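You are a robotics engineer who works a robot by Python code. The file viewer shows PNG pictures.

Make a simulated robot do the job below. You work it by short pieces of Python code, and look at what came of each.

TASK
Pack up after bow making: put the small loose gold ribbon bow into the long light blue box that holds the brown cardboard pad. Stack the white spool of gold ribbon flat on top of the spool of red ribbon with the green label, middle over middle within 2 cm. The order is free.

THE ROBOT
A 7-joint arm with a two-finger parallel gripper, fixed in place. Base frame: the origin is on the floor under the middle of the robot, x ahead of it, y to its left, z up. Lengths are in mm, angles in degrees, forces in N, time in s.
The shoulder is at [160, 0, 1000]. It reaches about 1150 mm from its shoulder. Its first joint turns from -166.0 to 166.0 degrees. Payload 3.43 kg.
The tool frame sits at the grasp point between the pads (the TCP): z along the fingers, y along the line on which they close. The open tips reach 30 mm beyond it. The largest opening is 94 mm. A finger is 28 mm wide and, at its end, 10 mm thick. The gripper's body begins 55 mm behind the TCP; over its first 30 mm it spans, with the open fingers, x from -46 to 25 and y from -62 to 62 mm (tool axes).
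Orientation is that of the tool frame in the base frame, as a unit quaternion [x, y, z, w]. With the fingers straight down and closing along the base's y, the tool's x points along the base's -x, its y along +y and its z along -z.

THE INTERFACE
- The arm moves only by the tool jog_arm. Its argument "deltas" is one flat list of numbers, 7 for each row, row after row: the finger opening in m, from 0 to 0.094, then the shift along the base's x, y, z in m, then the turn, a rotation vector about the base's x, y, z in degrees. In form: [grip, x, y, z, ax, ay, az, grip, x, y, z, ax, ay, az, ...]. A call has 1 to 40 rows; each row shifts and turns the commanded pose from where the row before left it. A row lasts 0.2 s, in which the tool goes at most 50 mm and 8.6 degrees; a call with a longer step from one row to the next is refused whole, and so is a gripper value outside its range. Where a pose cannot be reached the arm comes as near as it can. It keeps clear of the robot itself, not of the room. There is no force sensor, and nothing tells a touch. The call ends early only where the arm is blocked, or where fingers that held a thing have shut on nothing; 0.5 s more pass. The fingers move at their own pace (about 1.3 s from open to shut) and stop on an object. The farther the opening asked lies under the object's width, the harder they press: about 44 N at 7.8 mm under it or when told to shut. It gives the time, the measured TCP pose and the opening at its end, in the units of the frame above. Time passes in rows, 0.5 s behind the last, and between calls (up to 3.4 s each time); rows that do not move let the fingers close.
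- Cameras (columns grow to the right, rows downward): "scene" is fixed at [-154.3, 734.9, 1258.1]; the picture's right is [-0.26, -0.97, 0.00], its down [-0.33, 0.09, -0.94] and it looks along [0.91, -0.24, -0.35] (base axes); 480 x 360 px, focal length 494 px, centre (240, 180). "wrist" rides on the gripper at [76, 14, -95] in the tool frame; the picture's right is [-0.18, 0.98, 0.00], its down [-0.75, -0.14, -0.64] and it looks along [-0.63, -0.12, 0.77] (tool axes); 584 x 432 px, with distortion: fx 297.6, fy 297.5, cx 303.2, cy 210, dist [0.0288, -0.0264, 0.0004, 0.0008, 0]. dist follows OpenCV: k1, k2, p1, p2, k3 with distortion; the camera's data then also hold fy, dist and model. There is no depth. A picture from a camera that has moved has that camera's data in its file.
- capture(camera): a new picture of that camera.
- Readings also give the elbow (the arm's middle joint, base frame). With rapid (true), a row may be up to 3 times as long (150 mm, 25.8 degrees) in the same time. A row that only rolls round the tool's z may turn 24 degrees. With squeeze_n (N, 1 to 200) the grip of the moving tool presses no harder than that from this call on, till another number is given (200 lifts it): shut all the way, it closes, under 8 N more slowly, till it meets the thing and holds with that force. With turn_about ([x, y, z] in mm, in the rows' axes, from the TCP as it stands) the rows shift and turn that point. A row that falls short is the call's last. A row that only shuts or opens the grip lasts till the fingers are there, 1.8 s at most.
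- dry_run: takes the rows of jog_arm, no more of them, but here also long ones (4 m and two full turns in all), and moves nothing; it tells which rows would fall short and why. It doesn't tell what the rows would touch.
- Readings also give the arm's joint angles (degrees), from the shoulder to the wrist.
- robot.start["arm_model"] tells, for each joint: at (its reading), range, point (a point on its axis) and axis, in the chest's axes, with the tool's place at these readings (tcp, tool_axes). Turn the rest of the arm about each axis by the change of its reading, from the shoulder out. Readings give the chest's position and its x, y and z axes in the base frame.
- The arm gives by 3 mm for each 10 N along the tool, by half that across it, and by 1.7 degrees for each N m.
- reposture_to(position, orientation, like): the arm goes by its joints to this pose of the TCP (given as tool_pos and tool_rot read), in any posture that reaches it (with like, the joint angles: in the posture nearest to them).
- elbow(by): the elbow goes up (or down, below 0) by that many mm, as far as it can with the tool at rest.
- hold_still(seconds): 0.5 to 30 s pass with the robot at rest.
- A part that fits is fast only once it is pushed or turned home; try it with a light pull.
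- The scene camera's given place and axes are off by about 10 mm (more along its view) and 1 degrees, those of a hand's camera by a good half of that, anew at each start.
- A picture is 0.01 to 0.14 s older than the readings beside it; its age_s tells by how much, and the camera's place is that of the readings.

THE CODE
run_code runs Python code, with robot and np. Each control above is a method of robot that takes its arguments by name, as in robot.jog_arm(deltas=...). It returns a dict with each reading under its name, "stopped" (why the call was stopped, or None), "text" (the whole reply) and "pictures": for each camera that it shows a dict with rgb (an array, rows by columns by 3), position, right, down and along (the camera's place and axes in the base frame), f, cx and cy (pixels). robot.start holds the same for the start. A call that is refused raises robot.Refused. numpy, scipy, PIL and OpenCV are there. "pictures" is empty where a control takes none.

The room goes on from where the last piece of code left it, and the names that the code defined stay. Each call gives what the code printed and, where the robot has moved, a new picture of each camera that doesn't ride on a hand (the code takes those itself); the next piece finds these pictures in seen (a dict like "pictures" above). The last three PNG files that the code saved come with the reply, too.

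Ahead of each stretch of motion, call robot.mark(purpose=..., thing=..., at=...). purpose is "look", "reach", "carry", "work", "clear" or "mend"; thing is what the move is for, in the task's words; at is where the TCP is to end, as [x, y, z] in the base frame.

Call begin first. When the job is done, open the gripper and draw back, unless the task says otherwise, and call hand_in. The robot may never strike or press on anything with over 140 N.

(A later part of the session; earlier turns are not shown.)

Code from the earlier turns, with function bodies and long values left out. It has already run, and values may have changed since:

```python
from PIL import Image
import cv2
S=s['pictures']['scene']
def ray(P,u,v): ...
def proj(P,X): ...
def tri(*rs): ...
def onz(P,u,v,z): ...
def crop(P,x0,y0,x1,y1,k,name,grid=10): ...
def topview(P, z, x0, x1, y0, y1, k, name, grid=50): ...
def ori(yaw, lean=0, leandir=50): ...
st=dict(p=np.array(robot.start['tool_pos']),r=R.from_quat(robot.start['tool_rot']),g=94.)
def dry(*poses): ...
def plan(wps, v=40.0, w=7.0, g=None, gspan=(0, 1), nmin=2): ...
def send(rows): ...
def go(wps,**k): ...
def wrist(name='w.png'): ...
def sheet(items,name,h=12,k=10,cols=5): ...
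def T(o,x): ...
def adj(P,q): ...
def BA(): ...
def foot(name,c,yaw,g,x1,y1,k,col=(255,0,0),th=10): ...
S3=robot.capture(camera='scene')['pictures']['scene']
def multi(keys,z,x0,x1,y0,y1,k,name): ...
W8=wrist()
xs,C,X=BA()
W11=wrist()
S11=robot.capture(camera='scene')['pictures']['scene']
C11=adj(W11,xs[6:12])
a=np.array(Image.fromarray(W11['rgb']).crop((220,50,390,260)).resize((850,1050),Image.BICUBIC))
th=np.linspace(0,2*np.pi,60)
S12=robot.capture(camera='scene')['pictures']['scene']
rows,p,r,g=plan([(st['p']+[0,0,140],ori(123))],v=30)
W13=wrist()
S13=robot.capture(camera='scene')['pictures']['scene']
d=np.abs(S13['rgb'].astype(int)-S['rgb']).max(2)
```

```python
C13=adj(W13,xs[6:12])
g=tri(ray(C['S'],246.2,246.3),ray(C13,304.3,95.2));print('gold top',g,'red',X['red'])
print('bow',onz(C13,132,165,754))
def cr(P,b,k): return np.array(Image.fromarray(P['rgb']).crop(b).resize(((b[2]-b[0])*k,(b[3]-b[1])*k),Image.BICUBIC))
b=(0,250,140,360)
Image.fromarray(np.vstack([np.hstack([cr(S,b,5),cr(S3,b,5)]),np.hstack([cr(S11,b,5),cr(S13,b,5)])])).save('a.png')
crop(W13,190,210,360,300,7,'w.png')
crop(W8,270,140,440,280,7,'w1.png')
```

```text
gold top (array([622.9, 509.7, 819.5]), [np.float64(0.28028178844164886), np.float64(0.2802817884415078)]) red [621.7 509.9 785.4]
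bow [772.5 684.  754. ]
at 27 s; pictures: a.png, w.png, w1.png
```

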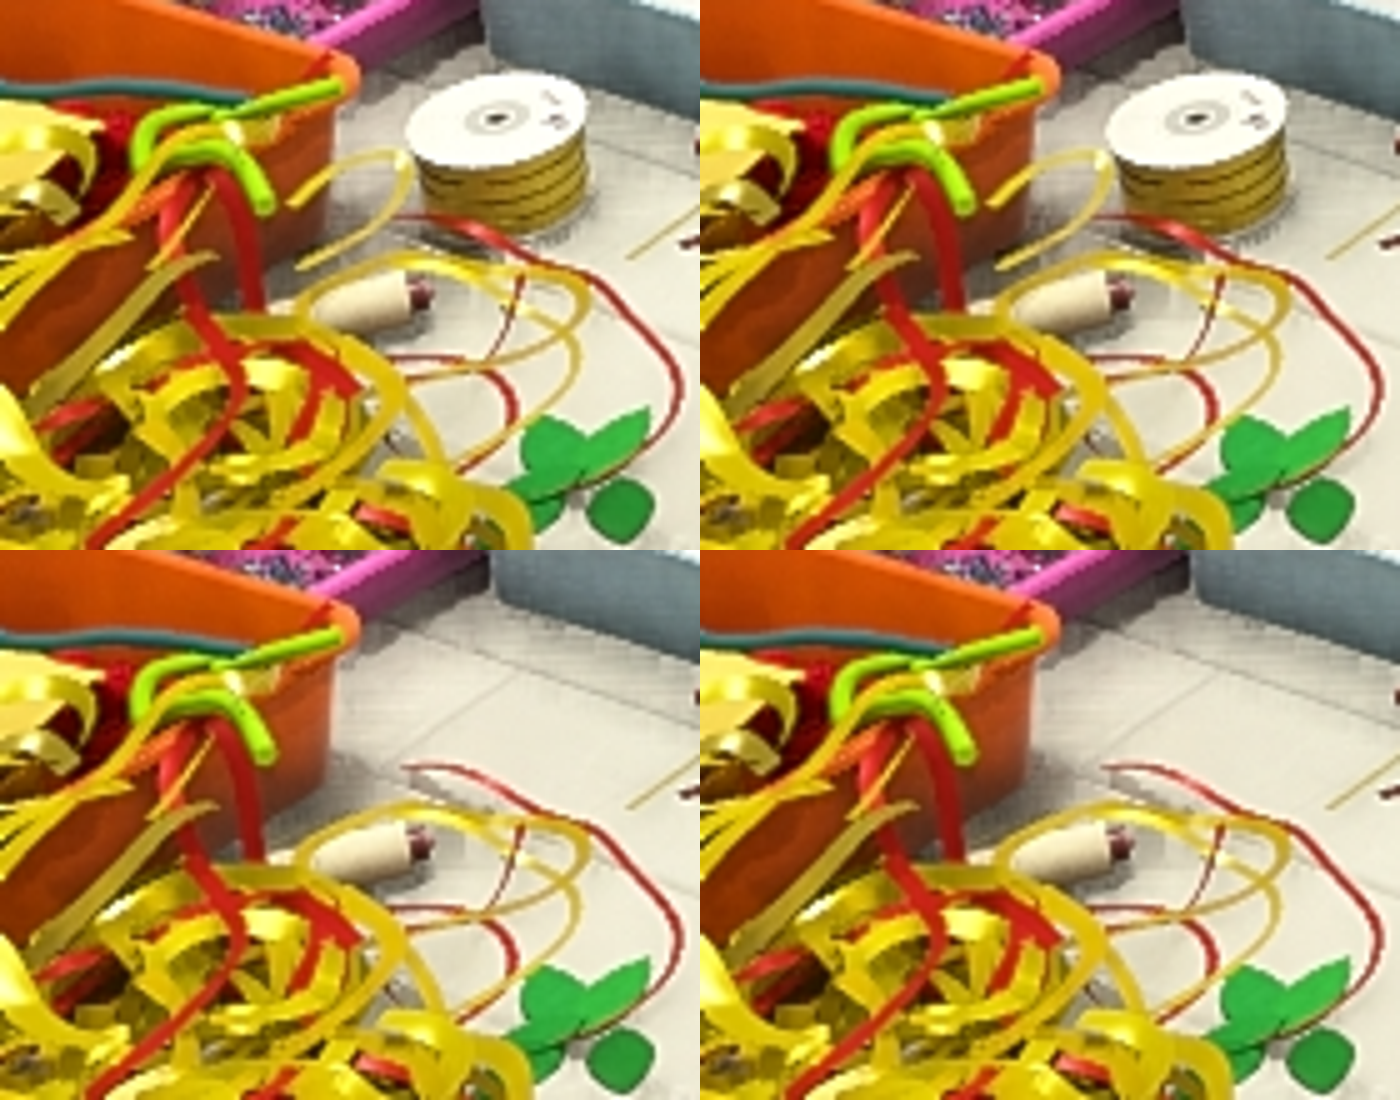

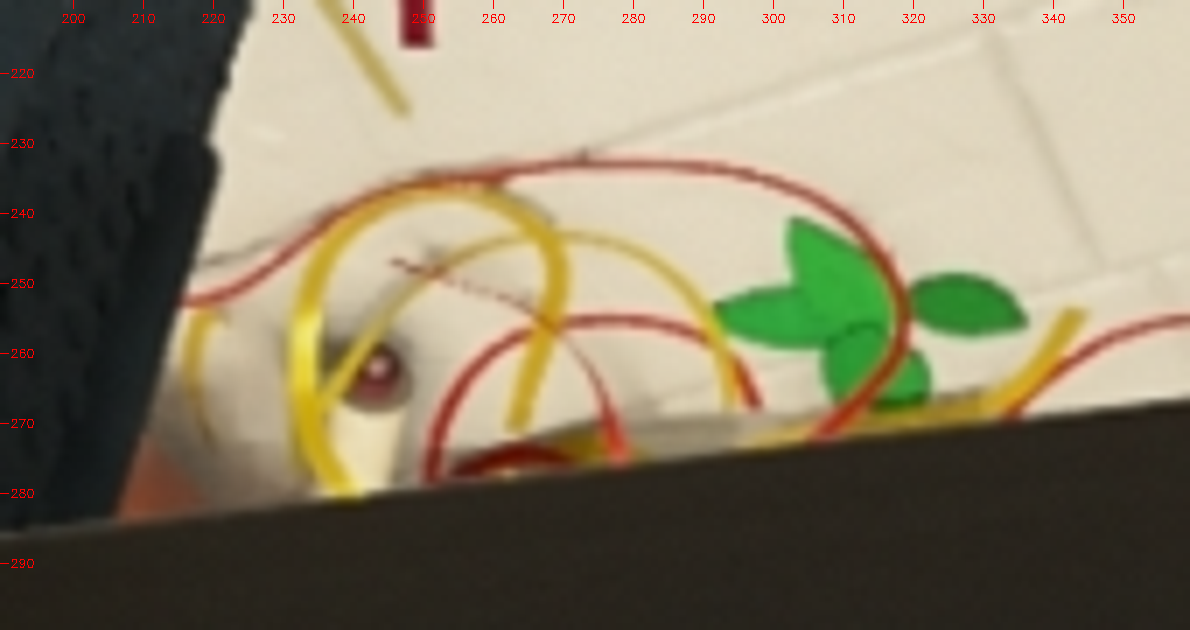

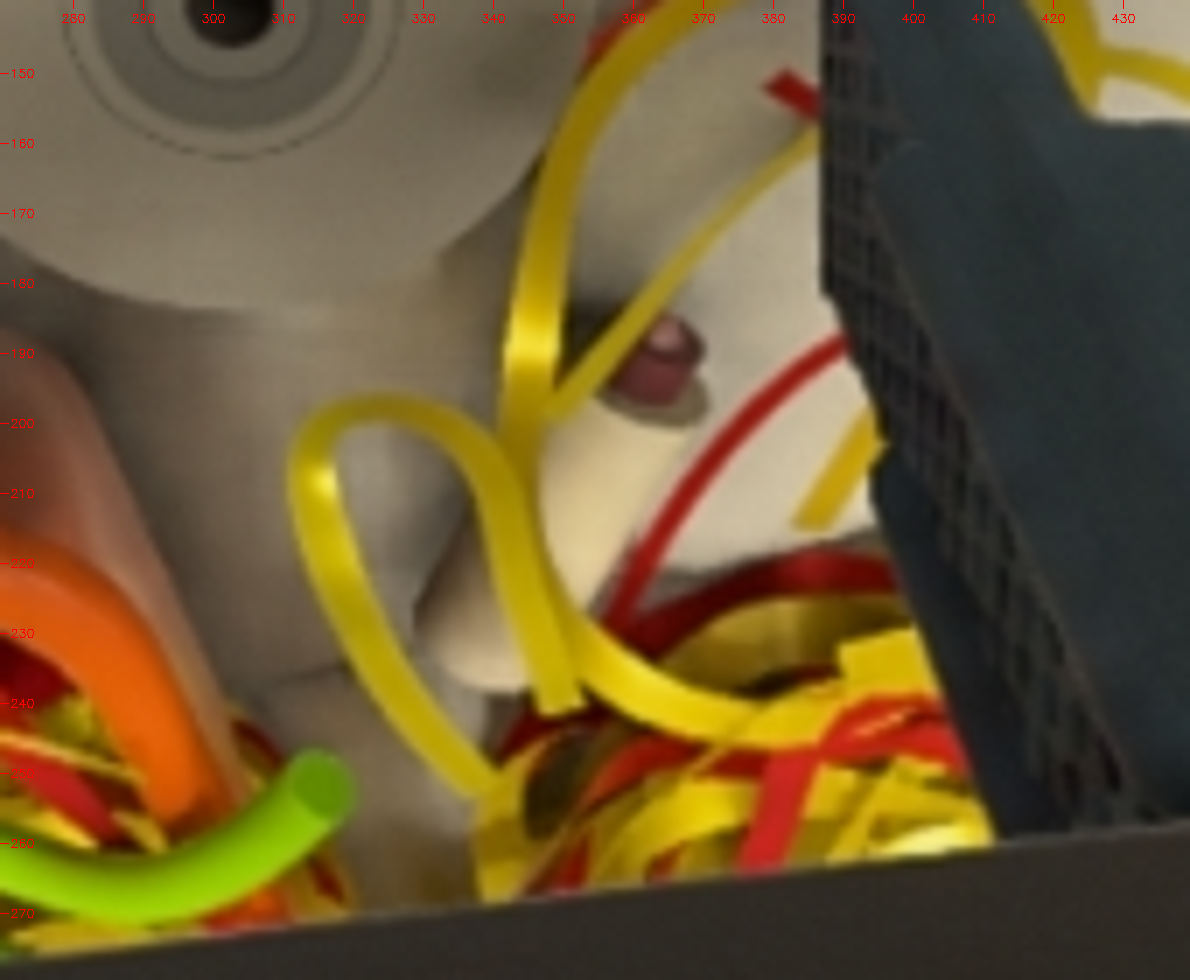

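```python
for a,b in [((57,290.5),(505.5,214.5)),((59,303),(507,196.5))]:
    print('curl end before',tri(ray(C['S'],*a),ray(C['W1'],*b)))
print('apex',tri(ray(C['S'],81,282),ray(C['W1'],452.5,217),ray(C['W8'],319,199)))
for z in (751,765,780):
    q=[onz(C13,u,v,z) for u,v in [(221,255),(217.5,260),(220,272)]];print(z,q,proj(C['S'],np.array(q)).tolist())
A=np.mean([robot.capture(camera='scene')['pictures']['scene']['rgb'] for _ in range(4)],0).astype('u1')
B=np.mean([robot.capture(camera='wrist')['pictures']['wrist']['rgb'] for _ in range(4)],0).astype('u1')
crop(dict(rgb=A),40,265,130,330,14,'s.png');crop(dict(rgb=B),195,230,265,290,16,'w.png')
Image.fromarray(A).resize((1440,1080),Image.LANCZOS).save('a.png')
```

```text
curl end before (array([608.1, 836.5, 798.1]), [np.float64(0.5378281001657015), np.float64(0.5378281001653983)])
curl end before (array([596.3, 835.1, 781.6]), [np.float64(0.3368808573183845), np.float64(0.33688085731843137)])
apex (array([641.6, 802.2, 789.3]), [np.float64(1.8619609972975881), np.float64(1.634345496404396), np.float64(0.43913202932976325)])
751 [array([639.7, 805.6, 751. ]), array([642.2, 819.2, 751. ]), array([632.1, 847.1, 751. ])] [[81.14347643130586, 300.94333615237304], [73.04971079555577, 301.4632941123506], [55.81941232838457, 307.5766808573792]]
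765 [array([640.4, 789. , 765. ]), array([642.8, 802. , 765. ]), array([633.2, 828.6, 765. ])] [[89.97739549635307, 292.30769911639845], [82.25290856899844, 292.7947246076278], [65.96552686396853, 298.47693767186416]]
780 [array([641.2, 771.3, 780. ]), array([643.5, 783.6, 780. ]), array([634.3, 808.9, 780. ])] [[99.45043224432504, 283.04728973506144], [92.12085786551253, 283.5000200438777], [76.82579521873978, 288.73669153058535]]
at 27 s; pictures: s.png, w.png, a.png
```

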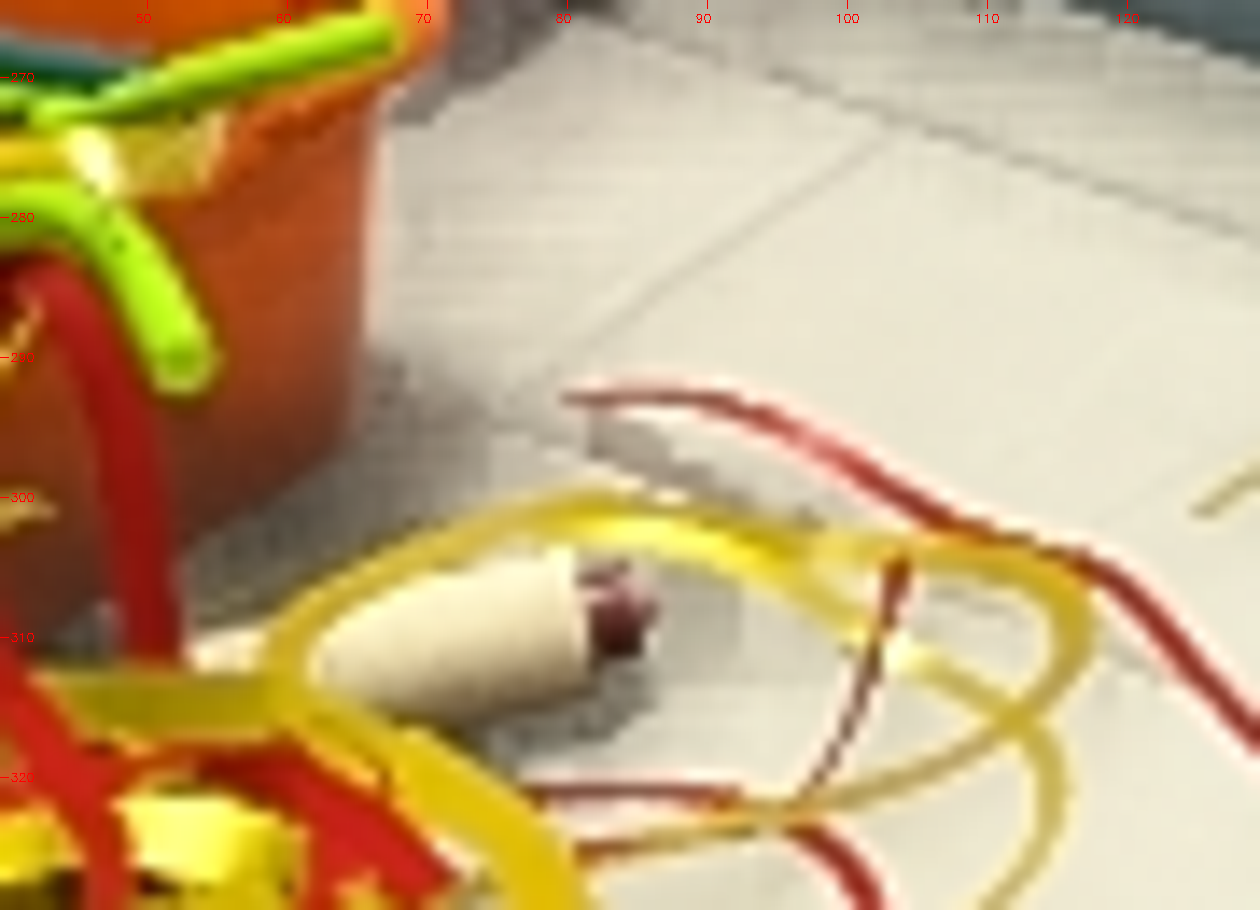

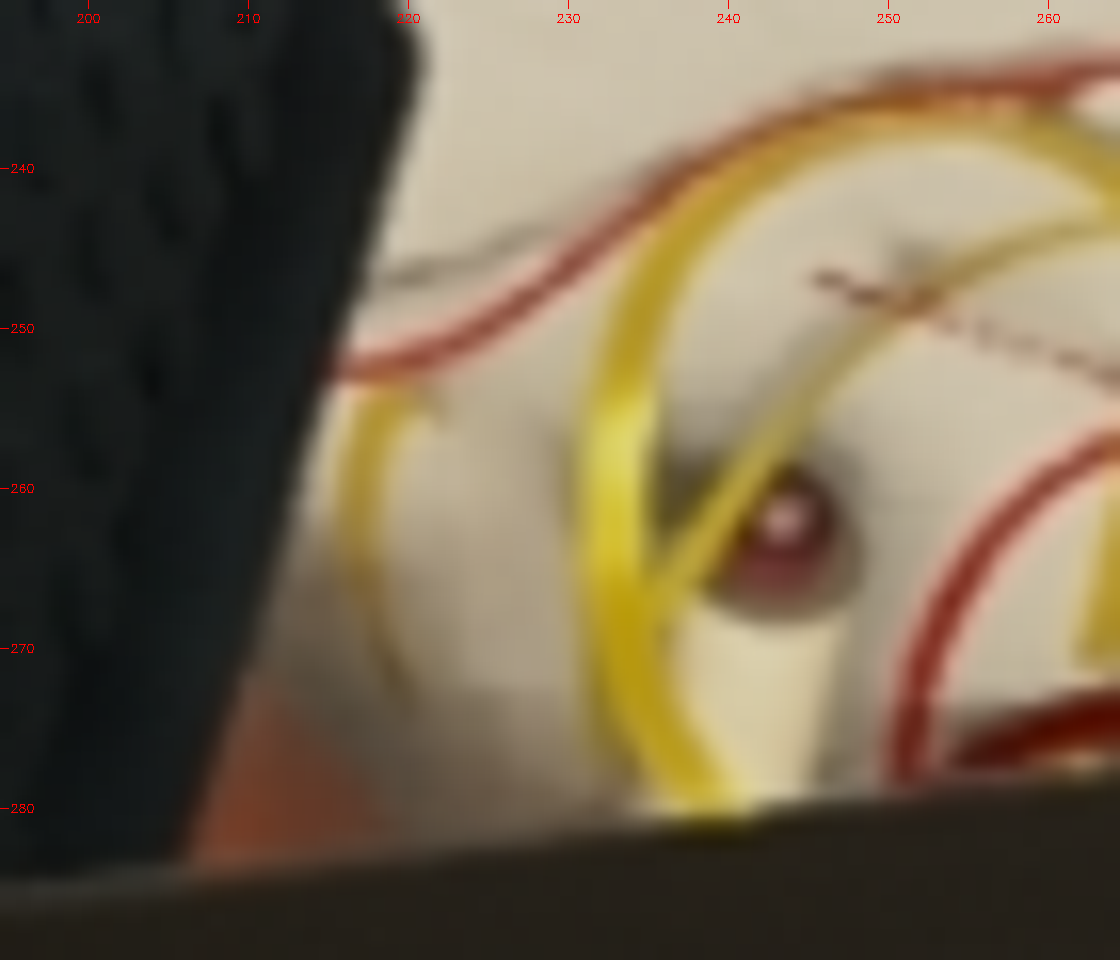

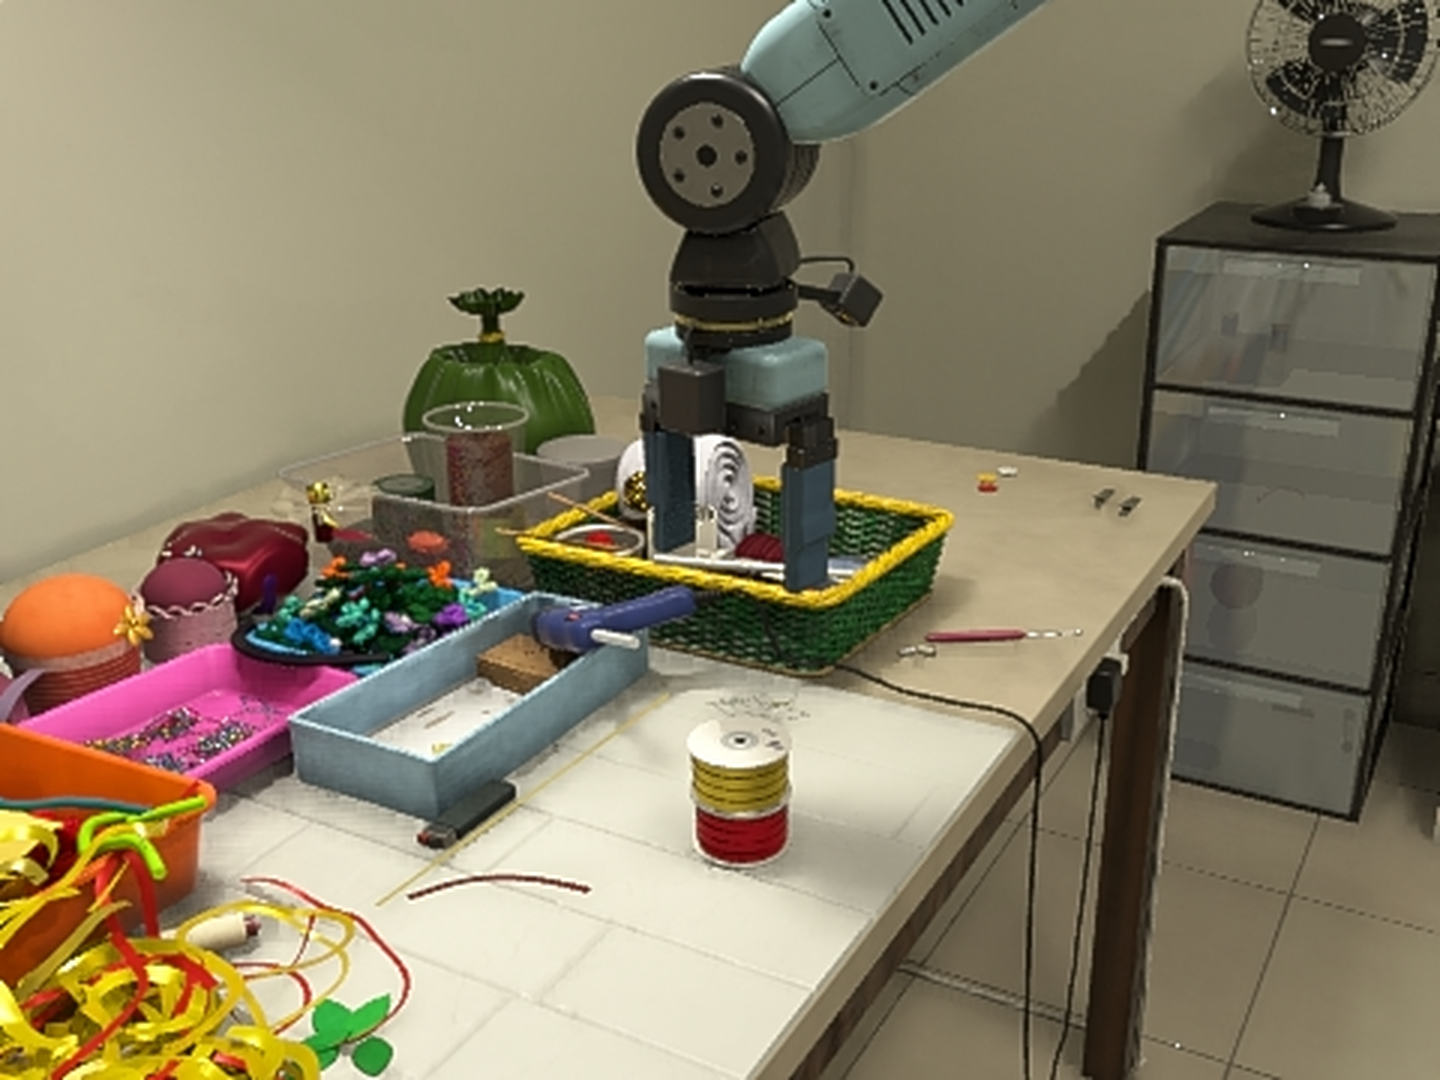

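Request:
hand_in()

```text
Handed in.
```

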